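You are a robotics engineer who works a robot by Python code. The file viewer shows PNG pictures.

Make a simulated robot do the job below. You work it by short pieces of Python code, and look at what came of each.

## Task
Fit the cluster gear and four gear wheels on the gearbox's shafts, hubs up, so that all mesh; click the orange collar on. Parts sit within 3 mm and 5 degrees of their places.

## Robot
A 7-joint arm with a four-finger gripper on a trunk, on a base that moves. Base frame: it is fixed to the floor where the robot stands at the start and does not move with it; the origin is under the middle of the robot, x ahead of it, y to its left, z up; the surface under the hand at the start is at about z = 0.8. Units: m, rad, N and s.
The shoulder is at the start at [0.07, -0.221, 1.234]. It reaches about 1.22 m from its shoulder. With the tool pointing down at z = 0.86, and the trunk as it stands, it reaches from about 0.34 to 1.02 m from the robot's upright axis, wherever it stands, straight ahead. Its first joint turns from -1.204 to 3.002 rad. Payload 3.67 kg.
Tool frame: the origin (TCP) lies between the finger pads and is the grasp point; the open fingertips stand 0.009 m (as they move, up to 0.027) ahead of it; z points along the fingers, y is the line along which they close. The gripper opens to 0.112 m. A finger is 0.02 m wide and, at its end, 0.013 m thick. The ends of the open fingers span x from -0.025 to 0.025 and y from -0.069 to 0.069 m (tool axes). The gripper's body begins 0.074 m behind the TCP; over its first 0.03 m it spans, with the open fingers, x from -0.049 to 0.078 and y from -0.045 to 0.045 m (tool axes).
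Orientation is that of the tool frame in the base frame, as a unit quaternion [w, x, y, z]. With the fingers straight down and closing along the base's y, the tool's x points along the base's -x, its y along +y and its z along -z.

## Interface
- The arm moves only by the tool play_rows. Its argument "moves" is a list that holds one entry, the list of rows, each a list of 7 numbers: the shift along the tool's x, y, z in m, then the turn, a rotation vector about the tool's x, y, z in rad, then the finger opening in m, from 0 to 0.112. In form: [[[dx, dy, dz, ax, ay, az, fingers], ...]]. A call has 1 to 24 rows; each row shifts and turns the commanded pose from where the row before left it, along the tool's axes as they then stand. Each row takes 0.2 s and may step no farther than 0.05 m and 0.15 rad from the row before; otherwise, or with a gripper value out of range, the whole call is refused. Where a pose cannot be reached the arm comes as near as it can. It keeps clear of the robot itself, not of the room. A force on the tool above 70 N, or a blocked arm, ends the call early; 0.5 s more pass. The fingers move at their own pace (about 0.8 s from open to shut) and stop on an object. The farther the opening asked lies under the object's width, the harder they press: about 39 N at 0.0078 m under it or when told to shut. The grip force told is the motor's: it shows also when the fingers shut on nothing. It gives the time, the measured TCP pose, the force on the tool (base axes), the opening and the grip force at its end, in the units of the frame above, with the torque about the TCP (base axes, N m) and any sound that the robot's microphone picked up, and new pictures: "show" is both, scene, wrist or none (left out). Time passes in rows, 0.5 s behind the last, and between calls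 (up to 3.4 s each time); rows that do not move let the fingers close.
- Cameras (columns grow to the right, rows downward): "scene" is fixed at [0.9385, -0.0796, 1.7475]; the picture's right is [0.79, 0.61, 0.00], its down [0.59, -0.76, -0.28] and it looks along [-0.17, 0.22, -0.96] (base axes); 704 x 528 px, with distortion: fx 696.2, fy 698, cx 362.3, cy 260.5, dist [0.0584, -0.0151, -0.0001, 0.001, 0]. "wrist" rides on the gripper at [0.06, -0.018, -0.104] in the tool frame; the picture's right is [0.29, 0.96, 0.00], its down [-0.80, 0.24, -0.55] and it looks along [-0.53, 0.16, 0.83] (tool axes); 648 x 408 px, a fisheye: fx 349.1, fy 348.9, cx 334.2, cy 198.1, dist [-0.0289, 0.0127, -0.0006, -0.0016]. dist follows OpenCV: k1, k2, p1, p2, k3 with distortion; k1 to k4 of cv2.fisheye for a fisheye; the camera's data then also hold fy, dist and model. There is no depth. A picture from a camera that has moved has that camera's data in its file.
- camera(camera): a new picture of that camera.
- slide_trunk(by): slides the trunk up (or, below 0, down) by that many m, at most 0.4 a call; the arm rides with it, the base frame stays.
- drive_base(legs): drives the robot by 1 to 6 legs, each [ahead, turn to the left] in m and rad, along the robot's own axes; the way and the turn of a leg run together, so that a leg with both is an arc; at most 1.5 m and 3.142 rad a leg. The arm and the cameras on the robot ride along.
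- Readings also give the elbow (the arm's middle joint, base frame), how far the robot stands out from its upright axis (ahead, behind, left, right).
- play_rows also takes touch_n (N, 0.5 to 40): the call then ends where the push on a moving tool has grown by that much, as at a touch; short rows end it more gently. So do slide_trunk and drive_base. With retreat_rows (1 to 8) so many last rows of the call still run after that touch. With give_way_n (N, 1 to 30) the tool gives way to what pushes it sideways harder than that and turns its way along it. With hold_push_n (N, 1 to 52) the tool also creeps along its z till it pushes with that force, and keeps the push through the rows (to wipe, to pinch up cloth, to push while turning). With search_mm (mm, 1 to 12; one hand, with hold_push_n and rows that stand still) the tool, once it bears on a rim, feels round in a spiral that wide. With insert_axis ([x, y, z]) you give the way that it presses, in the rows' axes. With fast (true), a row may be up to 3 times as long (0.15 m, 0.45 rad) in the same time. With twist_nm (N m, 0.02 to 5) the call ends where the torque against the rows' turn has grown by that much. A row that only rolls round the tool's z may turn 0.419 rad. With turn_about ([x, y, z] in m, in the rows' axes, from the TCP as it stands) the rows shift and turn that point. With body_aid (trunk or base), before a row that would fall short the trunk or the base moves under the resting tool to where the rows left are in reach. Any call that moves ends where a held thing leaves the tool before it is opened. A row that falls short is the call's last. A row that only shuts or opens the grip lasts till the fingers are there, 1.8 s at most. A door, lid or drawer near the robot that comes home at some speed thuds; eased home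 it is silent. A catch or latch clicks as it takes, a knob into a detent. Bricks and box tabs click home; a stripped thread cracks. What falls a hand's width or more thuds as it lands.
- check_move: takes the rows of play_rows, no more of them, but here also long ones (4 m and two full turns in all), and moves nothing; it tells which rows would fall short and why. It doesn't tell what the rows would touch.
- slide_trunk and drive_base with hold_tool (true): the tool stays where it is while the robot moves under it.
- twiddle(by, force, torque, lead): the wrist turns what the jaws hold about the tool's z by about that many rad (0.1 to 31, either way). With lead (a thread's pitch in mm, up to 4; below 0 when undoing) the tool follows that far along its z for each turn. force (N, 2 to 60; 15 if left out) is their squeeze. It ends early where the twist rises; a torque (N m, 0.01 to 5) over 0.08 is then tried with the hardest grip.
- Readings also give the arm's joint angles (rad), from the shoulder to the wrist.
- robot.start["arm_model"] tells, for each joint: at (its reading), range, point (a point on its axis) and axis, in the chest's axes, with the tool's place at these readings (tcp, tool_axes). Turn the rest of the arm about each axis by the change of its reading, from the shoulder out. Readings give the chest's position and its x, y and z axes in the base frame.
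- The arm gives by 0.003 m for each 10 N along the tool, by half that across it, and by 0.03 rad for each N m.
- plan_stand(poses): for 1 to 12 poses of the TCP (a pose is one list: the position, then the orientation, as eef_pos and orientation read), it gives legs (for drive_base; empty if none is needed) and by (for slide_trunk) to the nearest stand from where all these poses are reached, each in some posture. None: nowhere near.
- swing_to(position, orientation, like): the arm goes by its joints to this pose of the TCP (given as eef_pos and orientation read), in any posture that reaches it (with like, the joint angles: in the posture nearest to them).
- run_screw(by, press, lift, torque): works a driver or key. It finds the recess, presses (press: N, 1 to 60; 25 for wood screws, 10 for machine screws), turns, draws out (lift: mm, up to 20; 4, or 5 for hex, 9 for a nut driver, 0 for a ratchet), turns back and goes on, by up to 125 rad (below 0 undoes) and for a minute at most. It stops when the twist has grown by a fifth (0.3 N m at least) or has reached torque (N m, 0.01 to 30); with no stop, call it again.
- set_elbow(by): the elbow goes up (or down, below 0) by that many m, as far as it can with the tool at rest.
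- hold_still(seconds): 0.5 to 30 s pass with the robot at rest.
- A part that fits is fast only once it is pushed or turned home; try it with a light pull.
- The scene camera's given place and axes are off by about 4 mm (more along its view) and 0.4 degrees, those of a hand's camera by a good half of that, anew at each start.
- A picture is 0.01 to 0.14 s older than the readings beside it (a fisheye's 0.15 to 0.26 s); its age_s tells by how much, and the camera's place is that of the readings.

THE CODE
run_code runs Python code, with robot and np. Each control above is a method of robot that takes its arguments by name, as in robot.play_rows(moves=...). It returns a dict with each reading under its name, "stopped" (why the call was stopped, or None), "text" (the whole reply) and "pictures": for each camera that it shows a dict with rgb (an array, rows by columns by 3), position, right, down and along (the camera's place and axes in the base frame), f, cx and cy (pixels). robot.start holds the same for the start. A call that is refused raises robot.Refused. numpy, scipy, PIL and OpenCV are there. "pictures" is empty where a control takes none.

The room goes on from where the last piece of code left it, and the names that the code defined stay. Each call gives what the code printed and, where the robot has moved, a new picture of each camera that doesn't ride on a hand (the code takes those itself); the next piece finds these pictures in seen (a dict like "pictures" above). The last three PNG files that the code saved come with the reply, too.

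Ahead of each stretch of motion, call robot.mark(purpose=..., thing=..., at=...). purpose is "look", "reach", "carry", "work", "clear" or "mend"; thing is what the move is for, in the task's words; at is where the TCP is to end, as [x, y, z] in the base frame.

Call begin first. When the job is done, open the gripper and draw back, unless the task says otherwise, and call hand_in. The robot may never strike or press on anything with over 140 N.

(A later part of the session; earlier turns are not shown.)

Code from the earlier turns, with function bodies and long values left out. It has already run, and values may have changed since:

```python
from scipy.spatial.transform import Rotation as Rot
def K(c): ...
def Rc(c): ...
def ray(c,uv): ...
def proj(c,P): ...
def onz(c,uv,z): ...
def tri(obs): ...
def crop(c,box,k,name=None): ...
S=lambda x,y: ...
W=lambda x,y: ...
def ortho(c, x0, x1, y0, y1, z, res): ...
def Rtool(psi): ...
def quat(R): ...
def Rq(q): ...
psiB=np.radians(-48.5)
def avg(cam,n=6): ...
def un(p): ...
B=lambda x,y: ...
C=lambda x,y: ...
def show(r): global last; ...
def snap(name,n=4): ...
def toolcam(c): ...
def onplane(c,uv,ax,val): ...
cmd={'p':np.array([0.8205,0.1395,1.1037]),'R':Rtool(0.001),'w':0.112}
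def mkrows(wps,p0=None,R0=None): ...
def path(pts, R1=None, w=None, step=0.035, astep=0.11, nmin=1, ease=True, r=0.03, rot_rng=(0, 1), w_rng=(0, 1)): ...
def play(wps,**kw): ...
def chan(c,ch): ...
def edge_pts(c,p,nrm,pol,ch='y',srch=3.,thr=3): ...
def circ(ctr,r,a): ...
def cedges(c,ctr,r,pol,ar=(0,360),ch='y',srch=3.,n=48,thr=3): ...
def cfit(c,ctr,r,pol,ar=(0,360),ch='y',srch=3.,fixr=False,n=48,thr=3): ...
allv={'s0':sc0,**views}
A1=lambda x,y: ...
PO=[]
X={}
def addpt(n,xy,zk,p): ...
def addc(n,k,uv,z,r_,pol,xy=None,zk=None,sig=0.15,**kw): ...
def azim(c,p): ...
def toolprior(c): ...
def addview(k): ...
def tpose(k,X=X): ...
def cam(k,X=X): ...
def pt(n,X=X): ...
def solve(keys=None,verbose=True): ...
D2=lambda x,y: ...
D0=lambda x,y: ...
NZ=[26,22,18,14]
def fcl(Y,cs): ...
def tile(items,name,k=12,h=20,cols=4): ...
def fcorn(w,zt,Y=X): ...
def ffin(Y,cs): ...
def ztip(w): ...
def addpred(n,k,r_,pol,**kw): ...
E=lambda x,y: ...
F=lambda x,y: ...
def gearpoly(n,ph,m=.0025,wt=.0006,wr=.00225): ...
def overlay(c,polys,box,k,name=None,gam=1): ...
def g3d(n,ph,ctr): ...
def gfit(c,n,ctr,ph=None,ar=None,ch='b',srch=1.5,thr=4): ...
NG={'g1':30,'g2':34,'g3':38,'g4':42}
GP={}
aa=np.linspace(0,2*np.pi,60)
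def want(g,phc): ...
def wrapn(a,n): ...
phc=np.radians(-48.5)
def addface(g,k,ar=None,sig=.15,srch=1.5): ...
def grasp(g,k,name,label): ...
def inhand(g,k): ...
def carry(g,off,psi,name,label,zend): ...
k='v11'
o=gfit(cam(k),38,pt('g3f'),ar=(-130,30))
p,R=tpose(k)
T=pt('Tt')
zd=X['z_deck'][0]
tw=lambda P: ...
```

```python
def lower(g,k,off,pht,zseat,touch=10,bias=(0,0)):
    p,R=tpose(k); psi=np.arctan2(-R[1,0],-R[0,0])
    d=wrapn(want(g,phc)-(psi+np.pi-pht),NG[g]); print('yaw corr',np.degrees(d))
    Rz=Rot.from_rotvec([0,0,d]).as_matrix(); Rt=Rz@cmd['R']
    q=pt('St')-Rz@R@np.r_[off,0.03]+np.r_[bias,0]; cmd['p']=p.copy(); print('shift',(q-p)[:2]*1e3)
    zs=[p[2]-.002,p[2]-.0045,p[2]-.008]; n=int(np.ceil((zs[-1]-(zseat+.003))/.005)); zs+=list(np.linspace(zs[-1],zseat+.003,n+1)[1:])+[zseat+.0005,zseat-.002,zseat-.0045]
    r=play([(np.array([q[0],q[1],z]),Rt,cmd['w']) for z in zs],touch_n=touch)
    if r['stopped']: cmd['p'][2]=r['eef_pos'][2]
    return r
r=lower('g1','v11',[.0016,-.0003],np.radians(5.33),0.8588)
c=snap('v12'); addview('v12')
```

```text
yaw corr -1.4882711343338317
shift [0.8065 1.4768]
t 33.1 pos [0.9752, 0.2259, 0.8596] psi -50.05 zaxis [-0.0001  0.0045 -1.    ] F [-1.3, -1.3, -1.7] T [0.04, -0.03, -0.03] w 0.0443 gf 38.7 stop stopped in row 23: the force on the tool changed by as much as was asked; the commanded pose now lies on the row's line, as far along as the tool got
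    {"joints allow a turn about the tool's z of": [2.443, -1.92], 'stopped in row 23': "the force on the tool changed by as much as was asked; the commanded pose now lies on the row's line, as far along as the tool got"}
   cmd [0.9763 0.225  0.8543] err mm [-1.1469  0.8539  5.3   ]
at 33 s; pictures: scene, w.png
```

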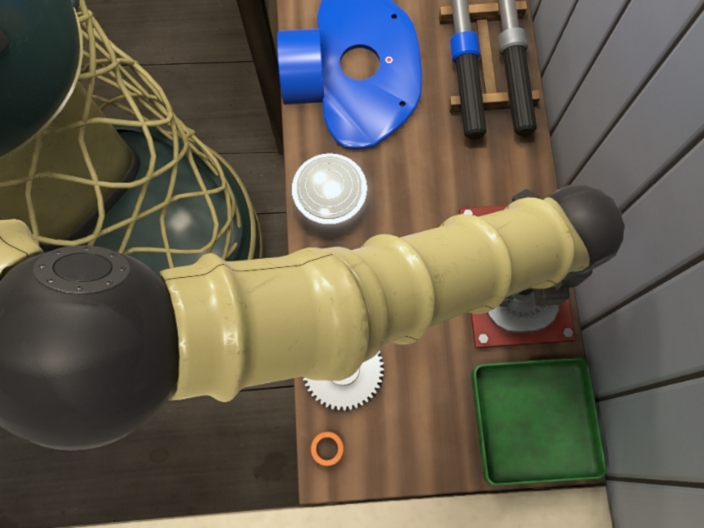

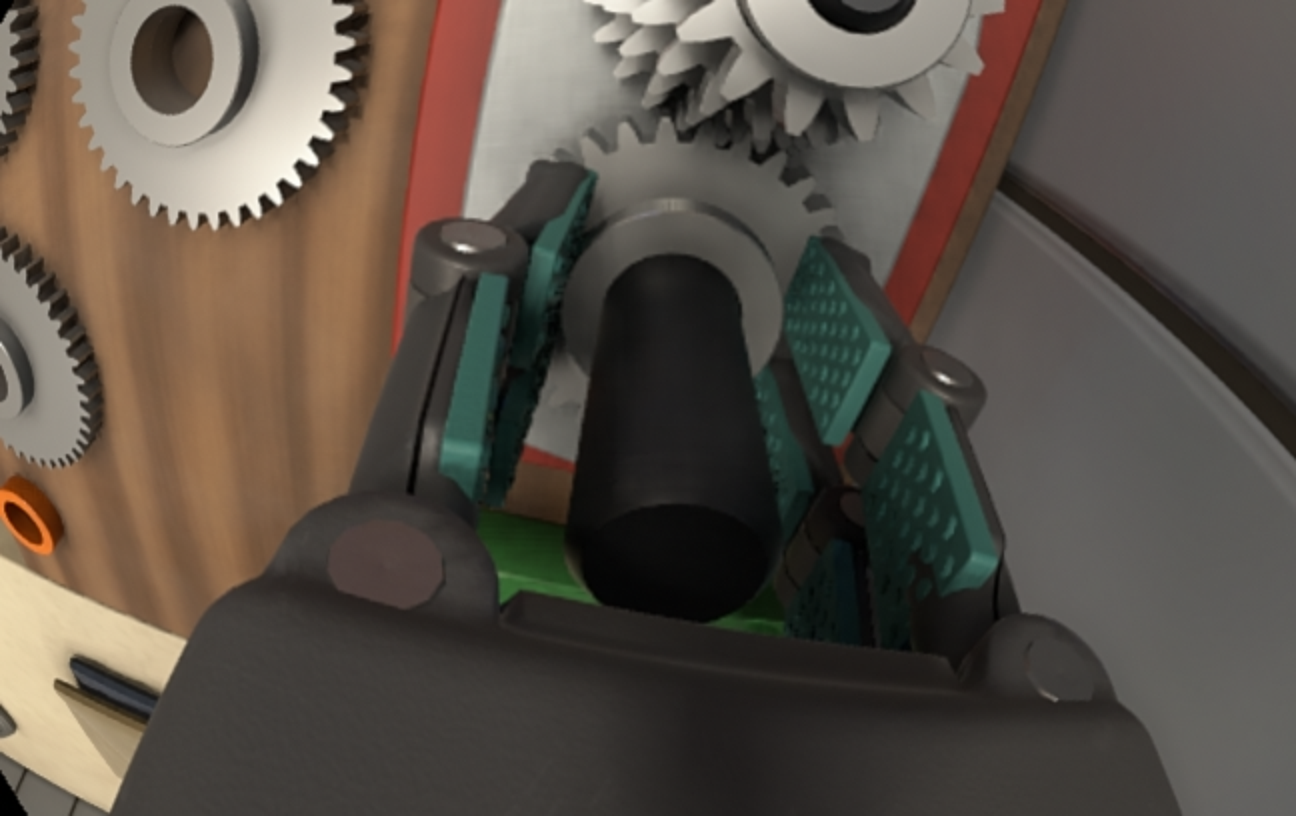

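```python
k='v12'
print(addpred('g3',k,.0139,1,srch=4,sig=.2))
def nextgear(g,prev,label,name,sname):
    dpsi=wrapn(want(g,phc)-np.mean(GP[g]),NG[g]); print('dpsi',np.degrees(dpsi))
    p=cmd['p'].copy()
    robot.mark(purpose='clear',thing=prev,at=[float(p[0]),float(p[1]),0.95])
    play([(p,cmd['R'],0.058)])
    q=pt(g)
    robot.mark(purpose='reach',thing=label,at=[float(q[0]),float(q[1]),0.836])
    play(path([(p[0],p[1],0.98),(q[0],q[1],0.935),(q[0],q[1],0.852)],Rtool(psiB-dpsi),r=[0.03,0.045],step=0.027,rot_rng=(.35,.9)))
    snap(name); addview(name); allv[sname]=avg('scene')
nextgear('g2','smallest gear wheel','second gear wheel','v13','s4')
```

```text
(array([0.8583, 0.1618, 0.8178]), np.float64(27.8), 48, np.float64(0.05))
dpsi 4.245022930949633
t 33.6 pos [0.9756, 0.2259, 0.8595] psi -50.05 zaxis [-0.0001  0.0045 -1.    ] F [-0.8, -0.5, 0.5] T [0.0, -0.03, 0.02] w 0.058 gf 0.1 stop None
    {'mean force': [-0.8, -0.47, -0.73], "joints allow a turn about the tool's z of": [2.443, -1.92]}
   cmd [0.9763 0.225  0.8596] err mm [-0.7469  0.8539 -0.1   ]
t 37.5 pos [0.7648, 0.0817, 0.8509] psi -52.72 zaxis [ 0.0027  0.0009 -1.    ] F [-0.7, 0.0, 0.0] T [-0.04, 0.02, -0.03] w 0.058 gf 0.0 stop None
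    {"joints allow a turn about the tool's z of": [2.269, -2.443]}
   cmd [0.7644 0.0813 0.852 ] err mm [ 0.3528  0.3903 -1.1   ]
at 37 s; pictures: scene, w.png
```

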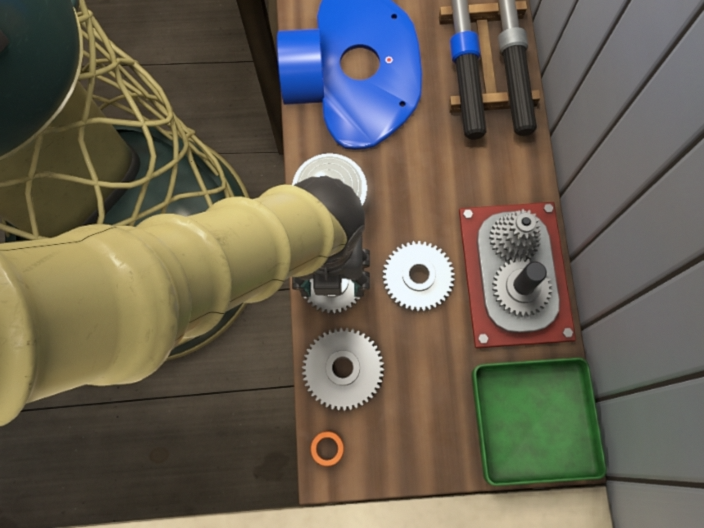

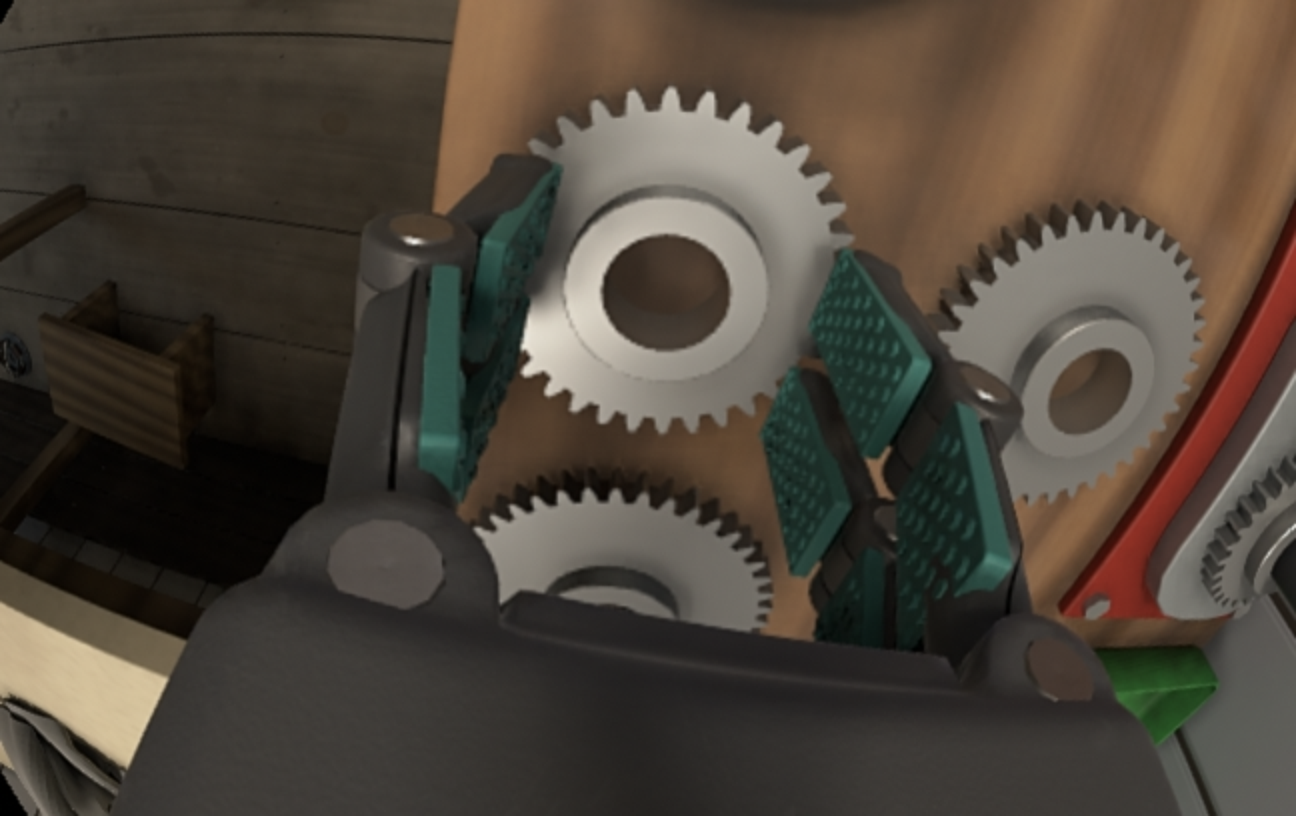

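```python
k='v13'
print(addpred('g2',k,.014,1,srch=6),addface('g2',k),addpred('g3',k,.0139,1,srch=4,sig=.25,ch='b'),addpred('b2',k,.006,-1,srch=3,sig=.8))
solve(verbose=['t_'+k,'xy_g2','z_face']); p,R=tpose(k); print(p,R[:,2],pt('g2f')-p)
Sx=pt('St'); T=pt('Tt')
overlay(cam('s4'),[g3d(14,phc,[T[0],T[1],zd+.0662]),g3d(30,want('g1',phc),[Sx[0],Sx[1],zd+.0098])],(480,200,570,330),9,'a.png');
def grasp(g,k,name,label):
    p,R=tpose(k); cmd['p']=p.copy()
    q=pt(g+'f')+[0,0,0.0272]
    robot.mark(purpose='reach',thing=label,at=[float(x) for x in q])
    w=path([q],nmin=2); w+=[(w[-1][0],w[-1][1],cmd['w']),(w[-1][0],w[-1][1],0.034)]
    r=play(w); snap(name); addview(name); inhand(g,name)
assert np.linalg.norm((pt('g2f')-p)[:2])<.004
grasp('g2',k,'v14','second gear wheel')
```

```text
(array([0.765 , 0.0799, 0.8178]), np.float64(27.86), 48, np.float64(0.09)) (array([0.7637, 0.0807, 0.809 ]), np.float64(4.834421449579822), (np.float64(1.55), 145, 0.22)) (array([0.8534, 0.1579, 0.8178]), np.float64(28.09), 48, np.float64(0.09)) (array([0.973 , 0.1397, 0.8116]), np.float64(11.84), 48, np.float64(0.31))
cost 57.17204221115833 n 459 p 153
xy_g2 [0.7642 0.0812] +- [0.4 0.3]
z_face [0.8091] +- [0.7]
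t_v13 [ 0.0007  0.0004 -0.0004 -0.0001  0.0004 -0.0004] +- [0.3 0.2 0.3 1.4 1.4 1.1]
[0.7651 0.0818 0.8504] [ 0.0027  0.0012 -1.    ] [-0.0009 -0.0006 -0.0413]
t 38.7 pos [0.7645, 0.0815, 0.838] psi -52.72 zaxis [ 0.0018 -0.0009 -1.    ] F [-0.5, -0.6, 3.7] T [0.2, -0.17, -0.01] w 0.0443 gf 39.3 stop None
    {'mean force': [0.07, 0.07, 1.15], "joints allow a turn about the tool's z of": [2.094, -2.443]}
   cmd [0.7642 0.0812 0.8363] err mm [0.3197 0.2925 1.746 ]
0.0265 [ 0.9116 -0.6587 17.6   ] 27.94 [ 0.8998 -0.7631 26.5   ] -4.480592589733786 (np.float64(1.29), 42, 0.07)
0.0275 [ 0.4152 -0.5068 18.6   ] 28.16 [ 0.4496 -0.6203 27.5   ] -4.485198007617129 (np.float64(1.42), 42, 0.07)
0.0285 [-0.0813 -0.355  19.6   ] 28.39 [-0.0124 -0.463  28.5   ] -4.496888611649839 (np.float64(1.54), 42, 0.07)
at 39 s; pictures: scene, a.png, w.png
```

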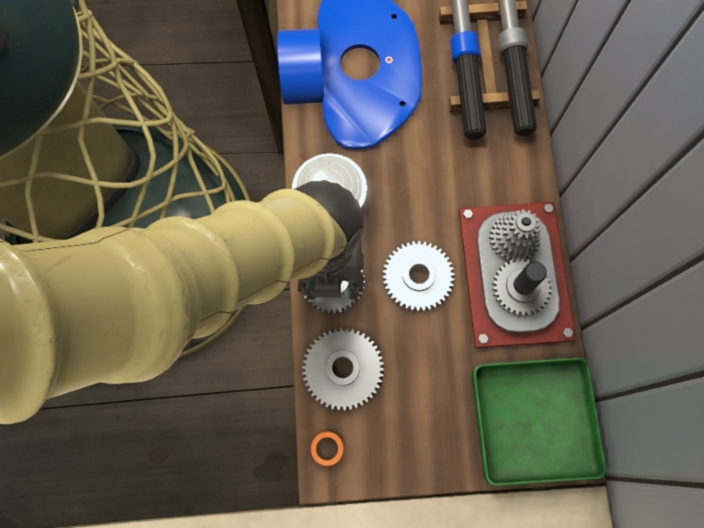

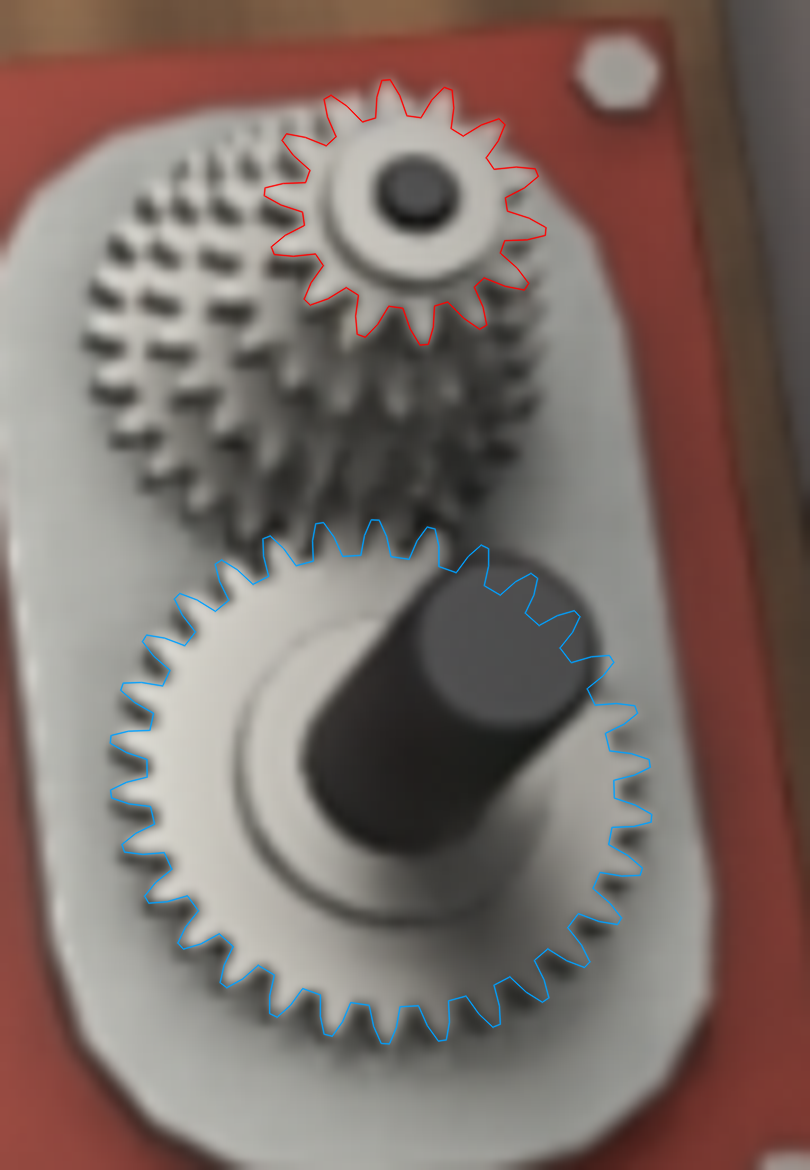

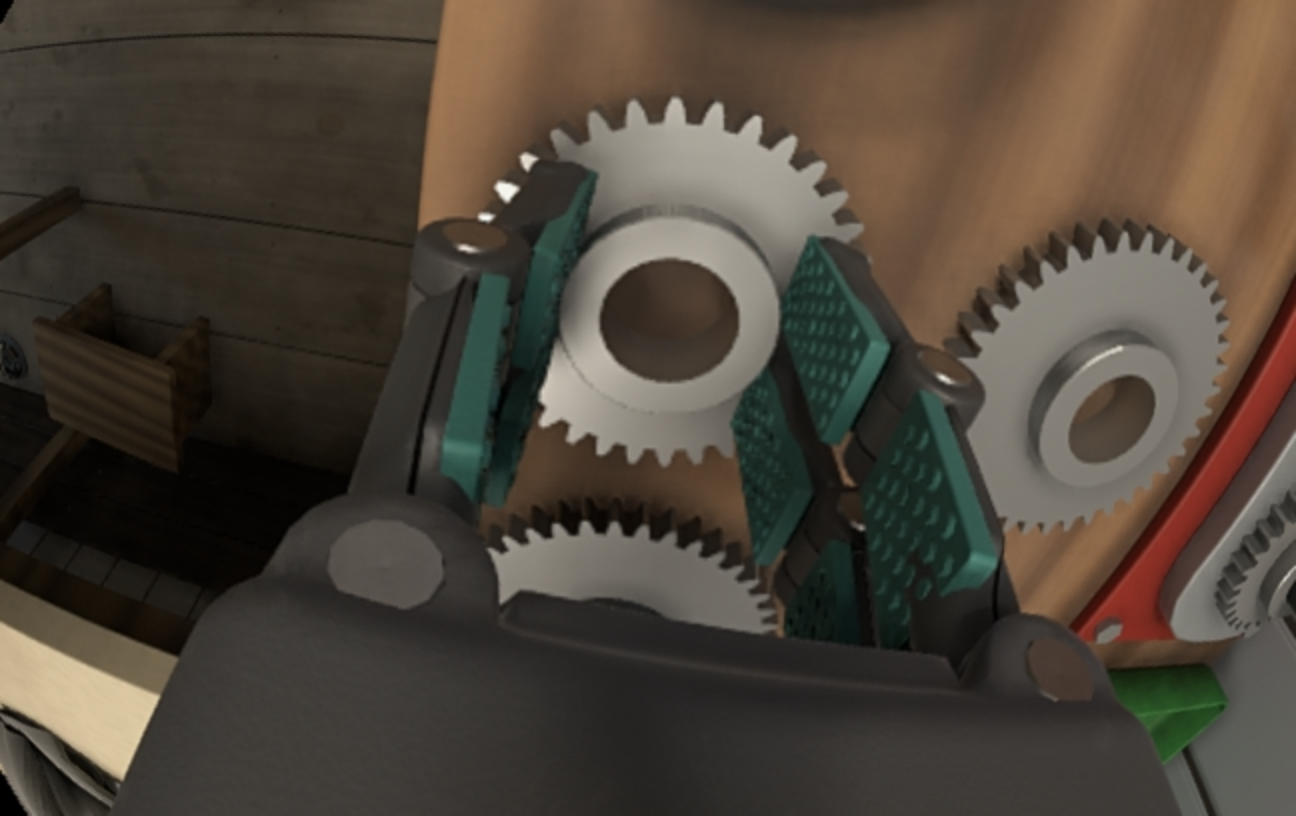

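```python
def psifor(g,pht): return psiB+wrapn(want(g,phc)-(psiB+np.pi-pht),NG[g])
def align(g,k,off,pht,zf,stage,use=('g3','g4')):
    if 'g4' in use: print(addpred('g4',k,.0139,1,srch=3,sig=.2),addface('g4',k))
    print(addpred('coli',k,.014,1,srch=2.5,sig=.3))
    if 'g3' in use:
        o=gfit(cam(k),38,pt('g3f'),ar=(-130,30)); print(o); PO.append(('g3f',k,proj(cam(k),o[0])[0],.25))
    print(addpred('St',k,.0135,1,ar=(-110,30),srch=4,sig=.3,ch='r',fixr=True))
    solve(verbose=['t_'+k,'xy_S']); p,R=tpose(k); print(p,R[:,2],np.degrees(np.arctan2(-R[1,0],-R[0,0])),'S in tool',R.T@(pt('St')-p))
    a=cfit(cam(k+'T'),[off[0],off[1],zf-.0089],.014,1,srch=3); print('bore',a[0]*1e3,a[1]*2e3)
    T=pt('Tt'); tw=lambda P:P@R.T+p
    overlay(cam(k),[tw(g3d(NG[g],pht,[off[0],off[1],zf])),g3d(14,phc,[T[0],T[1],zd+.0662]),circ(pt('St'),.0135,aa),tw(circ([off[0],off[1],zf+.0098],.014,aa)),g3d(NZ[stage],phc,[T[0],T[1],zd+.0098+.0188*stage])],(265,0,435,230),6,'a.png',gam=.8)
off=[.0002,-.00045]; pht=np.radians(-4.52)
print(np.degrees(psifor('g2',pht)))
carry('g2',off,psifor('g2',pht),'v15','second gear wheel',0.878)
align('g2','v15',off,pht,.028,1)
```

```text
-48.40558609286854
t 42.2 pos [0.9761, 0.2266, 0.9514] psi -48.67 zaxis [-0.002   0.0053 -1.    ] F [-0.5, -0.1, -4.4] T [0.0, 0.03, -0.02] w 0.0443 gf 38.5 stop None
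    {"joints allow a turn about the tool's z of": [2.443, -1.92]}
   cmd [0.9754 0.2263 0.952 ] err mm [ 0.7491  0.2555 -0.6   ]
(array([ 0.8539, -0.0003,  0.8179]), np.float64(27.66), 48, np.float64(0.14)) (array([ 0.8496, -0.002 ,  0.8091]), np.float64(1.576284697433538), (np.float64(1.57), 252, 0.25))
(array([ 0.8998, -0.093 ,  0.8107]), np.float64(27.6), 48, np.float64(0.15))
(array([0.8549, 0.1614, 0.8091]), np.float64(0.02957790680419741), np.float64(1.57), 96, 0.13)
(array([0.9777, 0.2268, 0.9043]), 27.0, 46, np.float64(0.16))
cost 59.341271458392974 n 481 p 165
xy_S [0.975  0.2263] +- [0.4 0.3]
t_v15 [-0.0005 -0.0005  0.0004 -0.0009  0.0011  0.0003] +- [0.3 0.2 0.4 1.1 1.4 0.9]
[0.976  0.2266 0.9517] [-0.0026  0.0043 -1.    ] -48.67905279040179 S in tool [ 0.0001 -0.001   0.0476]
bore [ 0.0627 -0.1048 19.1   ] 28.339134517144977
at 42 s; pictures: scene, w.png, a.png
```

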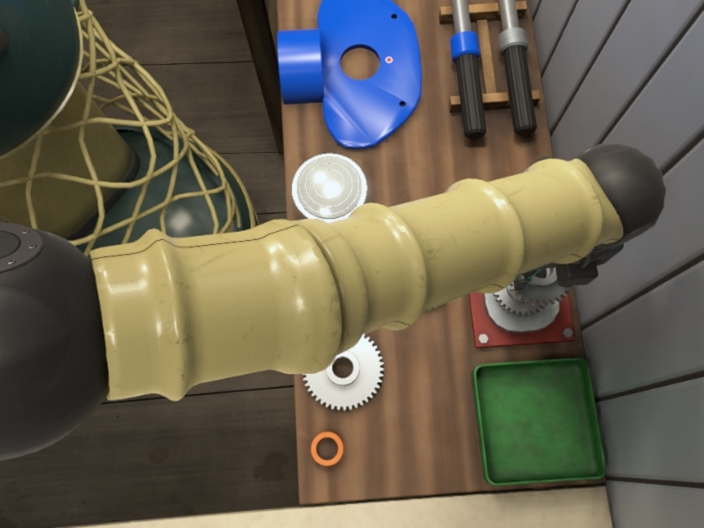

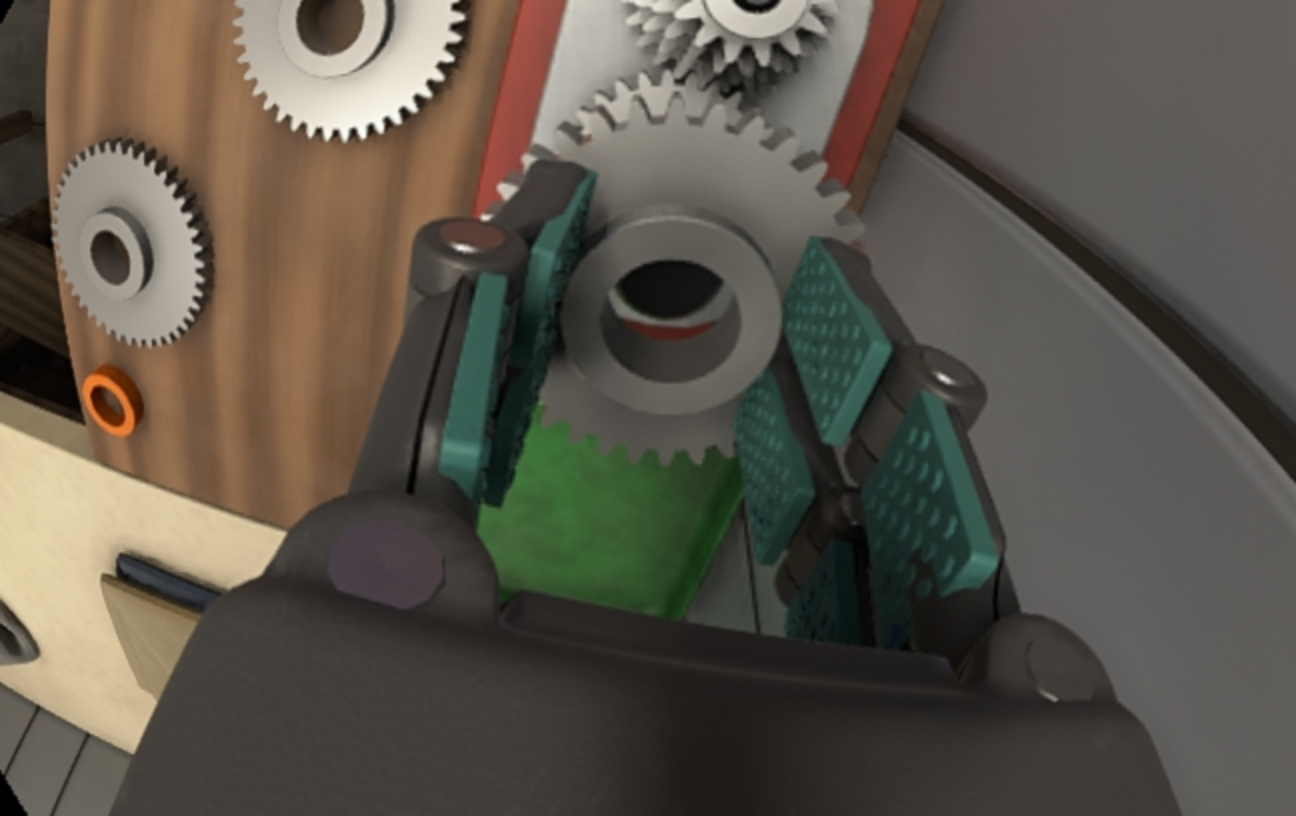

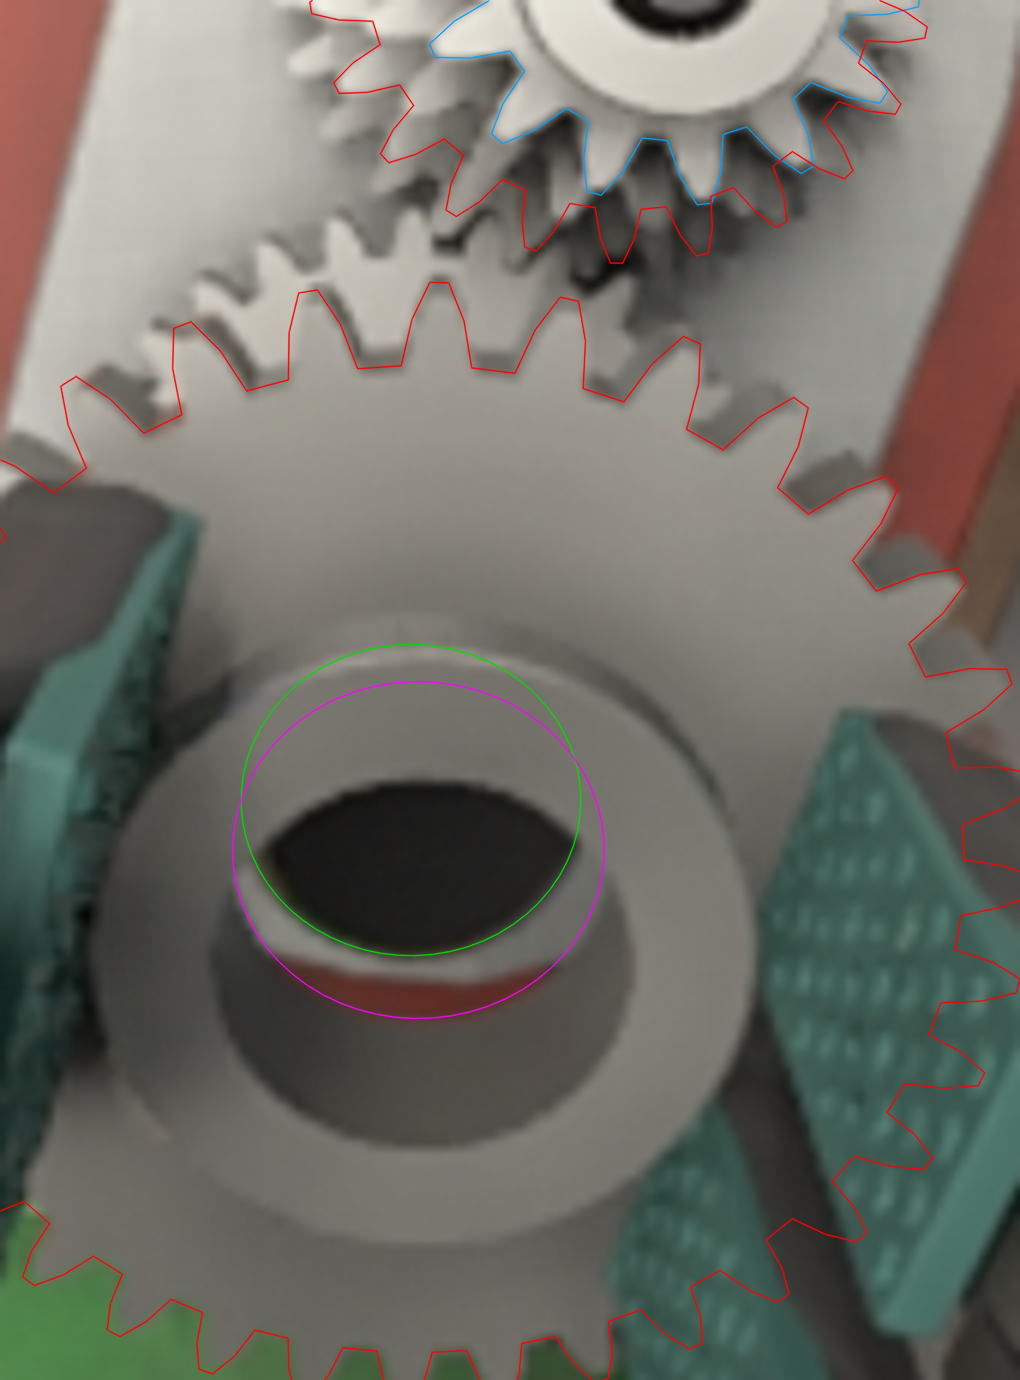

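```python
r=lower('g2','v15',[.0001,-.00015],pht,0.8594+0.0188)
c=snap('v16'); addview('v16')
```

```text
yaw corr 0.30019927506773203
shift [-0.7161 -0.4831]
t 46.9 pos [0.9754, 0.2274, 0.8784] psi -48.16 zaxis [-0.0002  0.0045 -1.    ] F [-0.5, -0.2, -1.6] T [0.01, -0.04, -0.01] w 0.0443 gf 38.7 stop stopped in row 19: the force on the tool changed by as much as was asked; the commanded pose now lies on the row's line, as far along as the tool got
    {"joints allow a turn about the tool's z of": [2.443, -1.92], 'stopped in row 19': "the force on the tool changed by as much as was asked; the commanded pose now lies on the row's line, as far along as the tool got"}
   cmd [0.9752 0.2261 0.8737] err mm [0.159  1.2504 4.7   ]
at 47 s; pictures: scene, w.png
```

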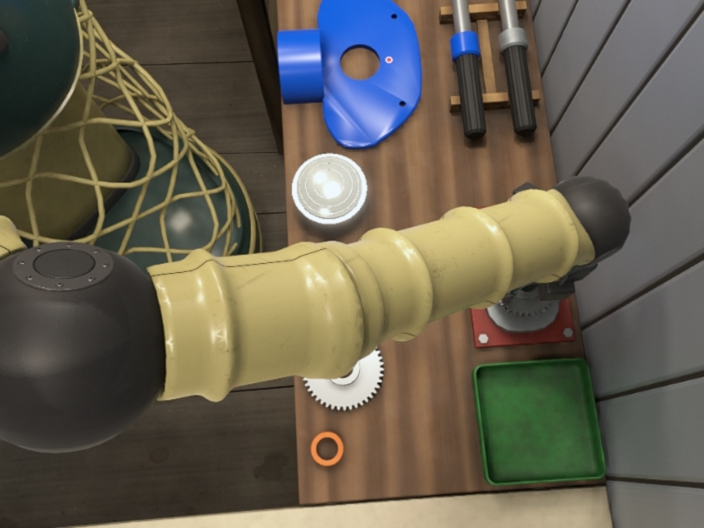

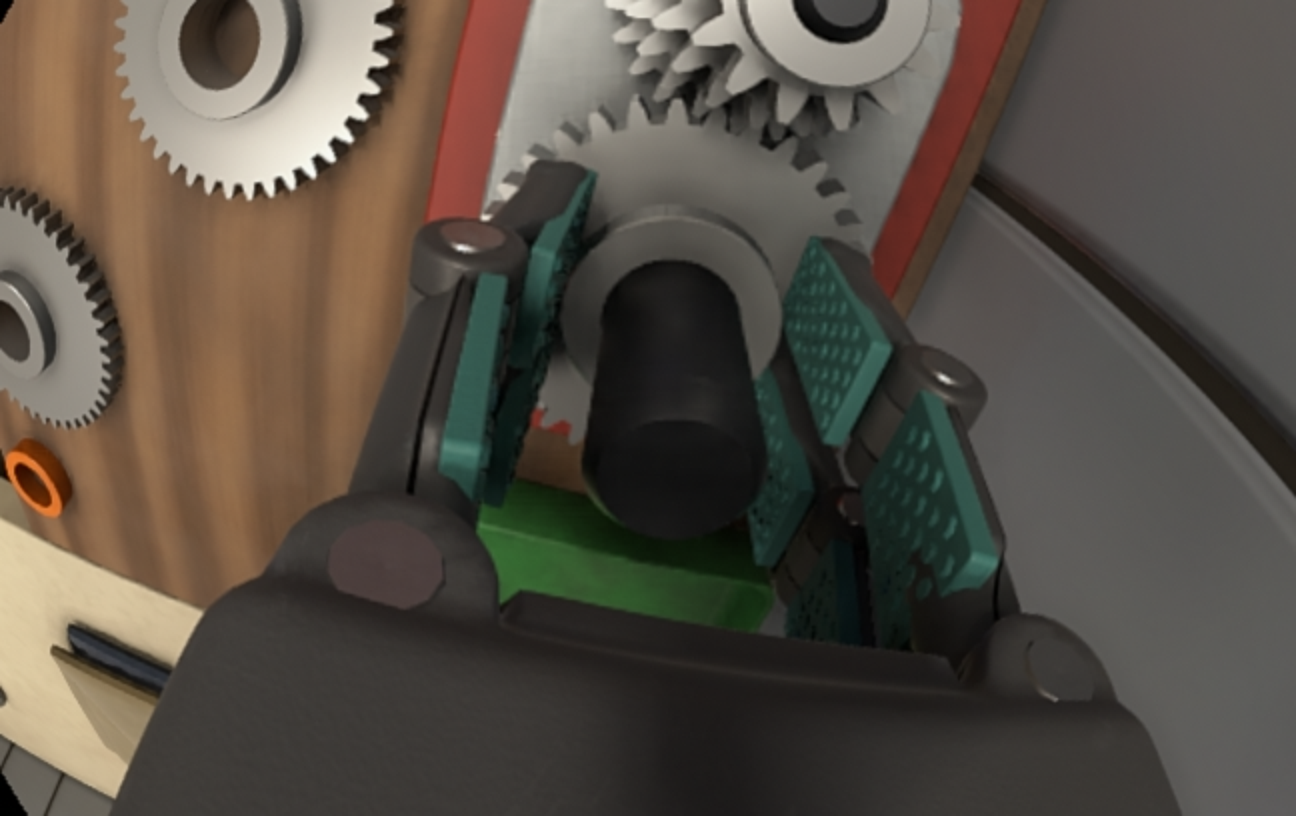

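```python
nextgear('g3','second gear wheel','third gear wheel','v17','s5')
k='v17'
print(addpred('g3',k,.014,1,srch=6),addface('g3',k))
solve(verbose=['t_'+k,'xy_g3','z_face']); p,R=tpose(k); print(p,R[:,2],pt('g3f')-p)
Sx=pt('St'); T=pt('Tt')
overlay(cam('s5'),[g3d(14,phc,[T[0],T[1],zd+.0662]),g3d(34,want('g2',phc),[Sx[0],Sx[1],zd+.0098+.0188])],(480,200,570,330),9,'a.png');
```

```text
dpsi 1.1375072763935914
t 47.7 pos [0.9731, 0.2269, 0.8772] psi -48.16 zaxis [-0.0002  0.0045 -1.    ] F [0.0, 0.3, 0.1] T [0.0, 0.04, -0.01] w 0.0583 gf 0.0 stop None
    {'mean force': [-0.24, -0.17, -0.48], "joints allow a turn about the tool's z of": [2.443, -1.92]}
   cmd [0.9752 0.2261 0.8784] err mm [-2.141   0.7504 -1.2   ]
t 50.7 pos [0.8547, 0.1608, 0.85] psi -49.69 zaxis [ 0.0035  0.0028 -1.    ] F [0.4, 0.3, -0.5] T [-0.01, 0.0, 0.0] w 0.0583 gf 0.0 stop None
    {"joints allow a turn about the tool's z of": [2.269, -2.094]}
   cmd [0.8539 0.1605 0.852 ] err mm [ 0.7655  0.2763 -2.    ]
(array([0.8543, 0.1605, 0.8178]), np.float64(27.9), 48, np.float64(0.08)) (array([0.8536, 0.1607, 0.8089]), np.float64(1.8462372407661978), (np.float64(1.52), 162, 0.23))
cost 59.838382482326736 n 497 p 177
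xy_g3 [0.8539 0.1605] +- [0.3 0.2]
z_face [0.8089] +- [0.7]
t_v17 [ 0.0002 -0.0002  0.0001  0.0001 -0.0001  0.    ] +- [0.3 0.2 0.5 1.5 1.5 1.5]
[0.8539 0.1608 0.8503] [ 0.003   0.0032 -1.    ] [ 0.     -0.0002 -0.0414]
at 51 s; pictures: scene, w.png, a.png
```

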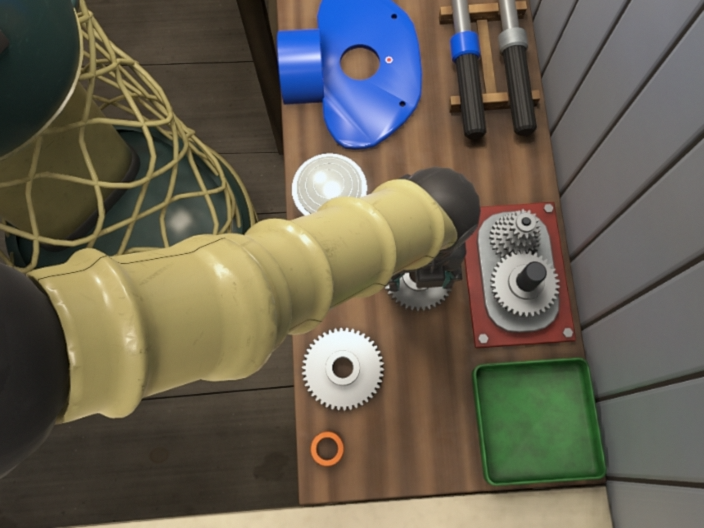

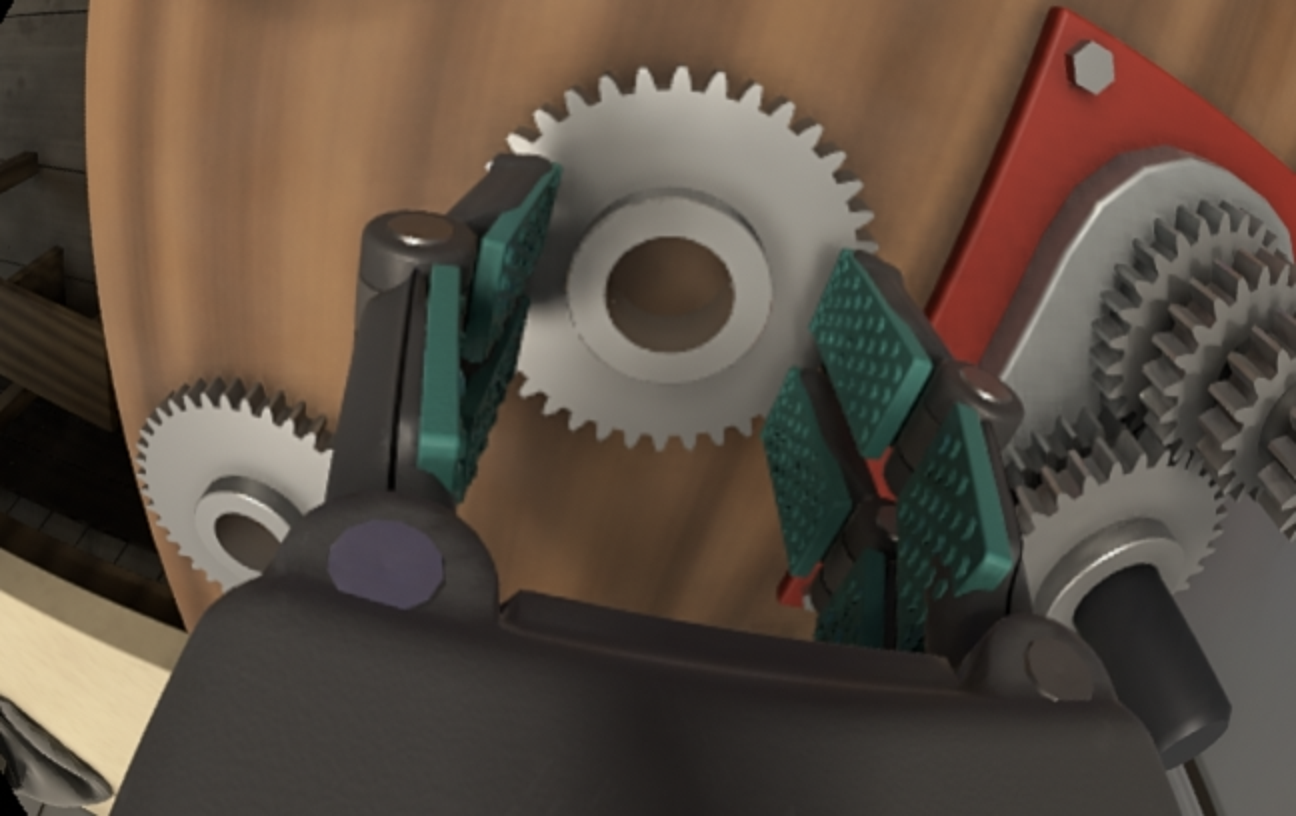

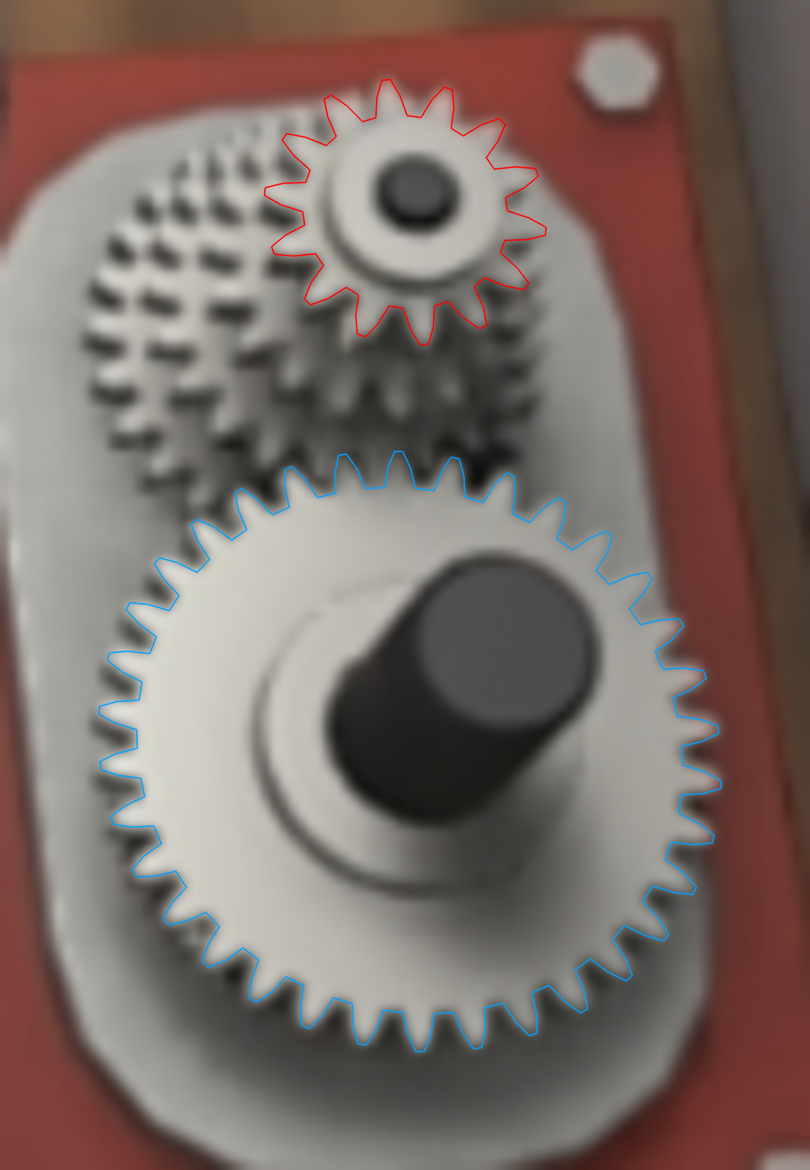

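```python
grasp('g3','v17','v18','third gear wheel')
```

```text
t 51.9 pos [0.8528, 0.1599, 0.8374] psi -49.80 zaxis [ 0.0008  0.0018 -1.    ] F [0.6, 0.7, 1.8] T [-0.03, 0.04, 0.0] w 0.0436 gf 35.4 stop None
    {'mean force': [0.49, -0.04, 0.74], "joints allow a turn about the tool's z of": [2.094, -2.094]}
   cmd [0.8539 0.1605 0.8361] err mm [-1.1125 -0.6451  1.2926]
0.0265 [ 0.0356 -0.6632 17.6   ] 28.01 [ 0.0607 -0.5942 26.5   ] 4.535555546806504 (np.float64(1.23), 54, 0.08)
0.0275 [-0.4678 -0.5116 18.6   ] 28.24 [-0.3771 -0.4026 27.5   ] 4.491379631587089 (np.float64(1.37), 54, 0.08)
0.0285 [-0.9713 -0.36   19.6   ] 28.46 [-0.8675 -0.2236 28.5   ] 4.438562797891546 (np.float64(1.51), 54, 0.07)
at 52 s; pictures: scene, w.png
```

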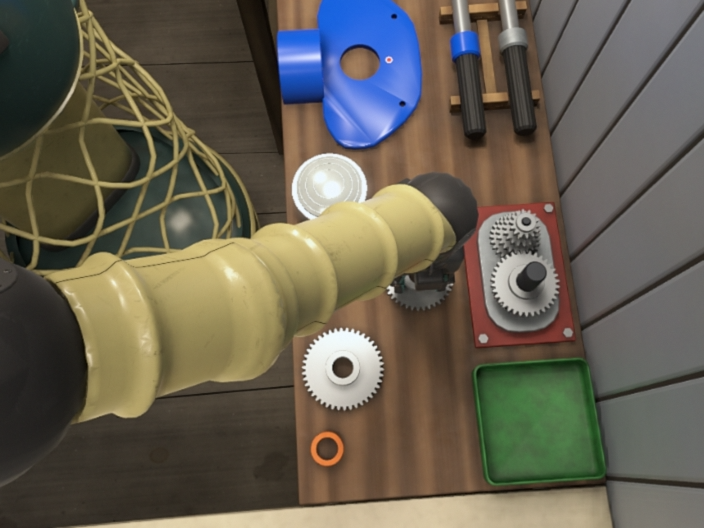

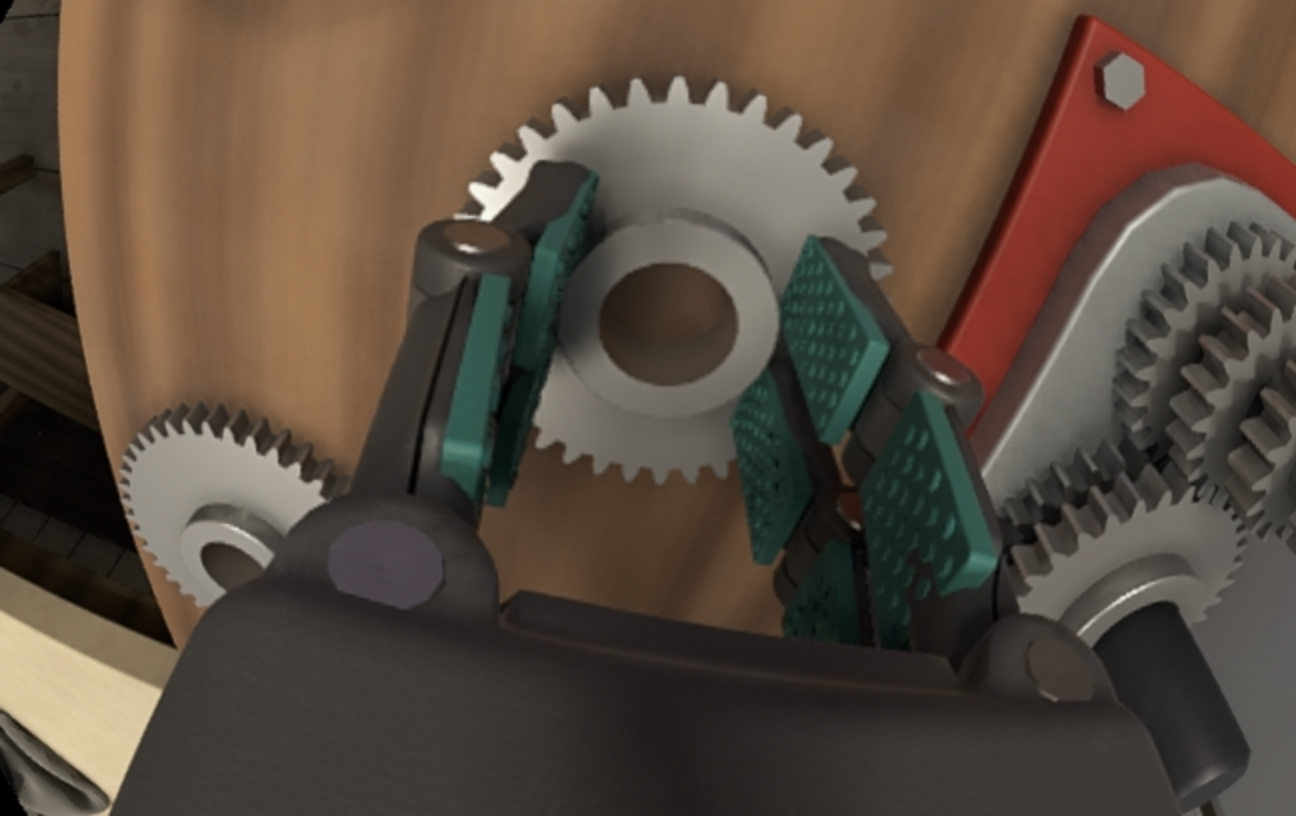

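```python
off=[-.0007,-.0003]; pht=np.radians(4.55)
print(np.degrees(psifor('g3',pht)))
carry('g3',off,psifor('g3',pht),'v19','third gear wheel',0.897)
align('g3','v19',off,pht,.028,2,use=('g4',))
```

```text
-49.27178867205629
t 54.4 pos [0.9741, 0.2271, 0.953] psi -49.18 zaxis [ 0.0017  0.0036 -1.    ] F [-1.0, 0.9, -5.1] T [0.01, -0.02, -0.02] w 0.0436 gf 34.9 stop None
    {"joints allow a turn about the tool's z of": [2.443, -1.92]}
   cmd [0.9747 0.227  0.952 ] err mm [-0.6458  0.1031  1.    ]
(array([ 0.8532, -0.001 ,  0.8178]), np.float64(27.73), 48, np.float64(0.09)) (array([ 0.8493, -0.0022,  0.8089]), np.float64(1.5251670604453273), (np.float64(1.6), 252, 0.19))
(array([ 0.8993, -0.0937,  0.8106]), np.float64(27.58), 48, np.float64(0.12))
(array([0.9773, 0.2266, 0.9042]), 27.0, 48, np.float64(0.09))
cost 62.149778517531274 n 517 p 189
xy_S [0.9751 0.2264] +- [0.4 0.3]
t_v19 [-0.0004 -0.0008  0.0001 -0.0007  0.0005  0.0002] +- [0.3 0.3 0.4 1.1 1.4 0.9]
[0.9739 0.2262 0.9527] [ 0.0002  0.0023 -1.    ] -49.17732420115849 S in tool [-0.0007  0.0009  0.0485]
bore [-0.4906 -0.1643 19.1   ] 28.31074778690601
at 54 s; pictures: scene, w.png, a.png
```

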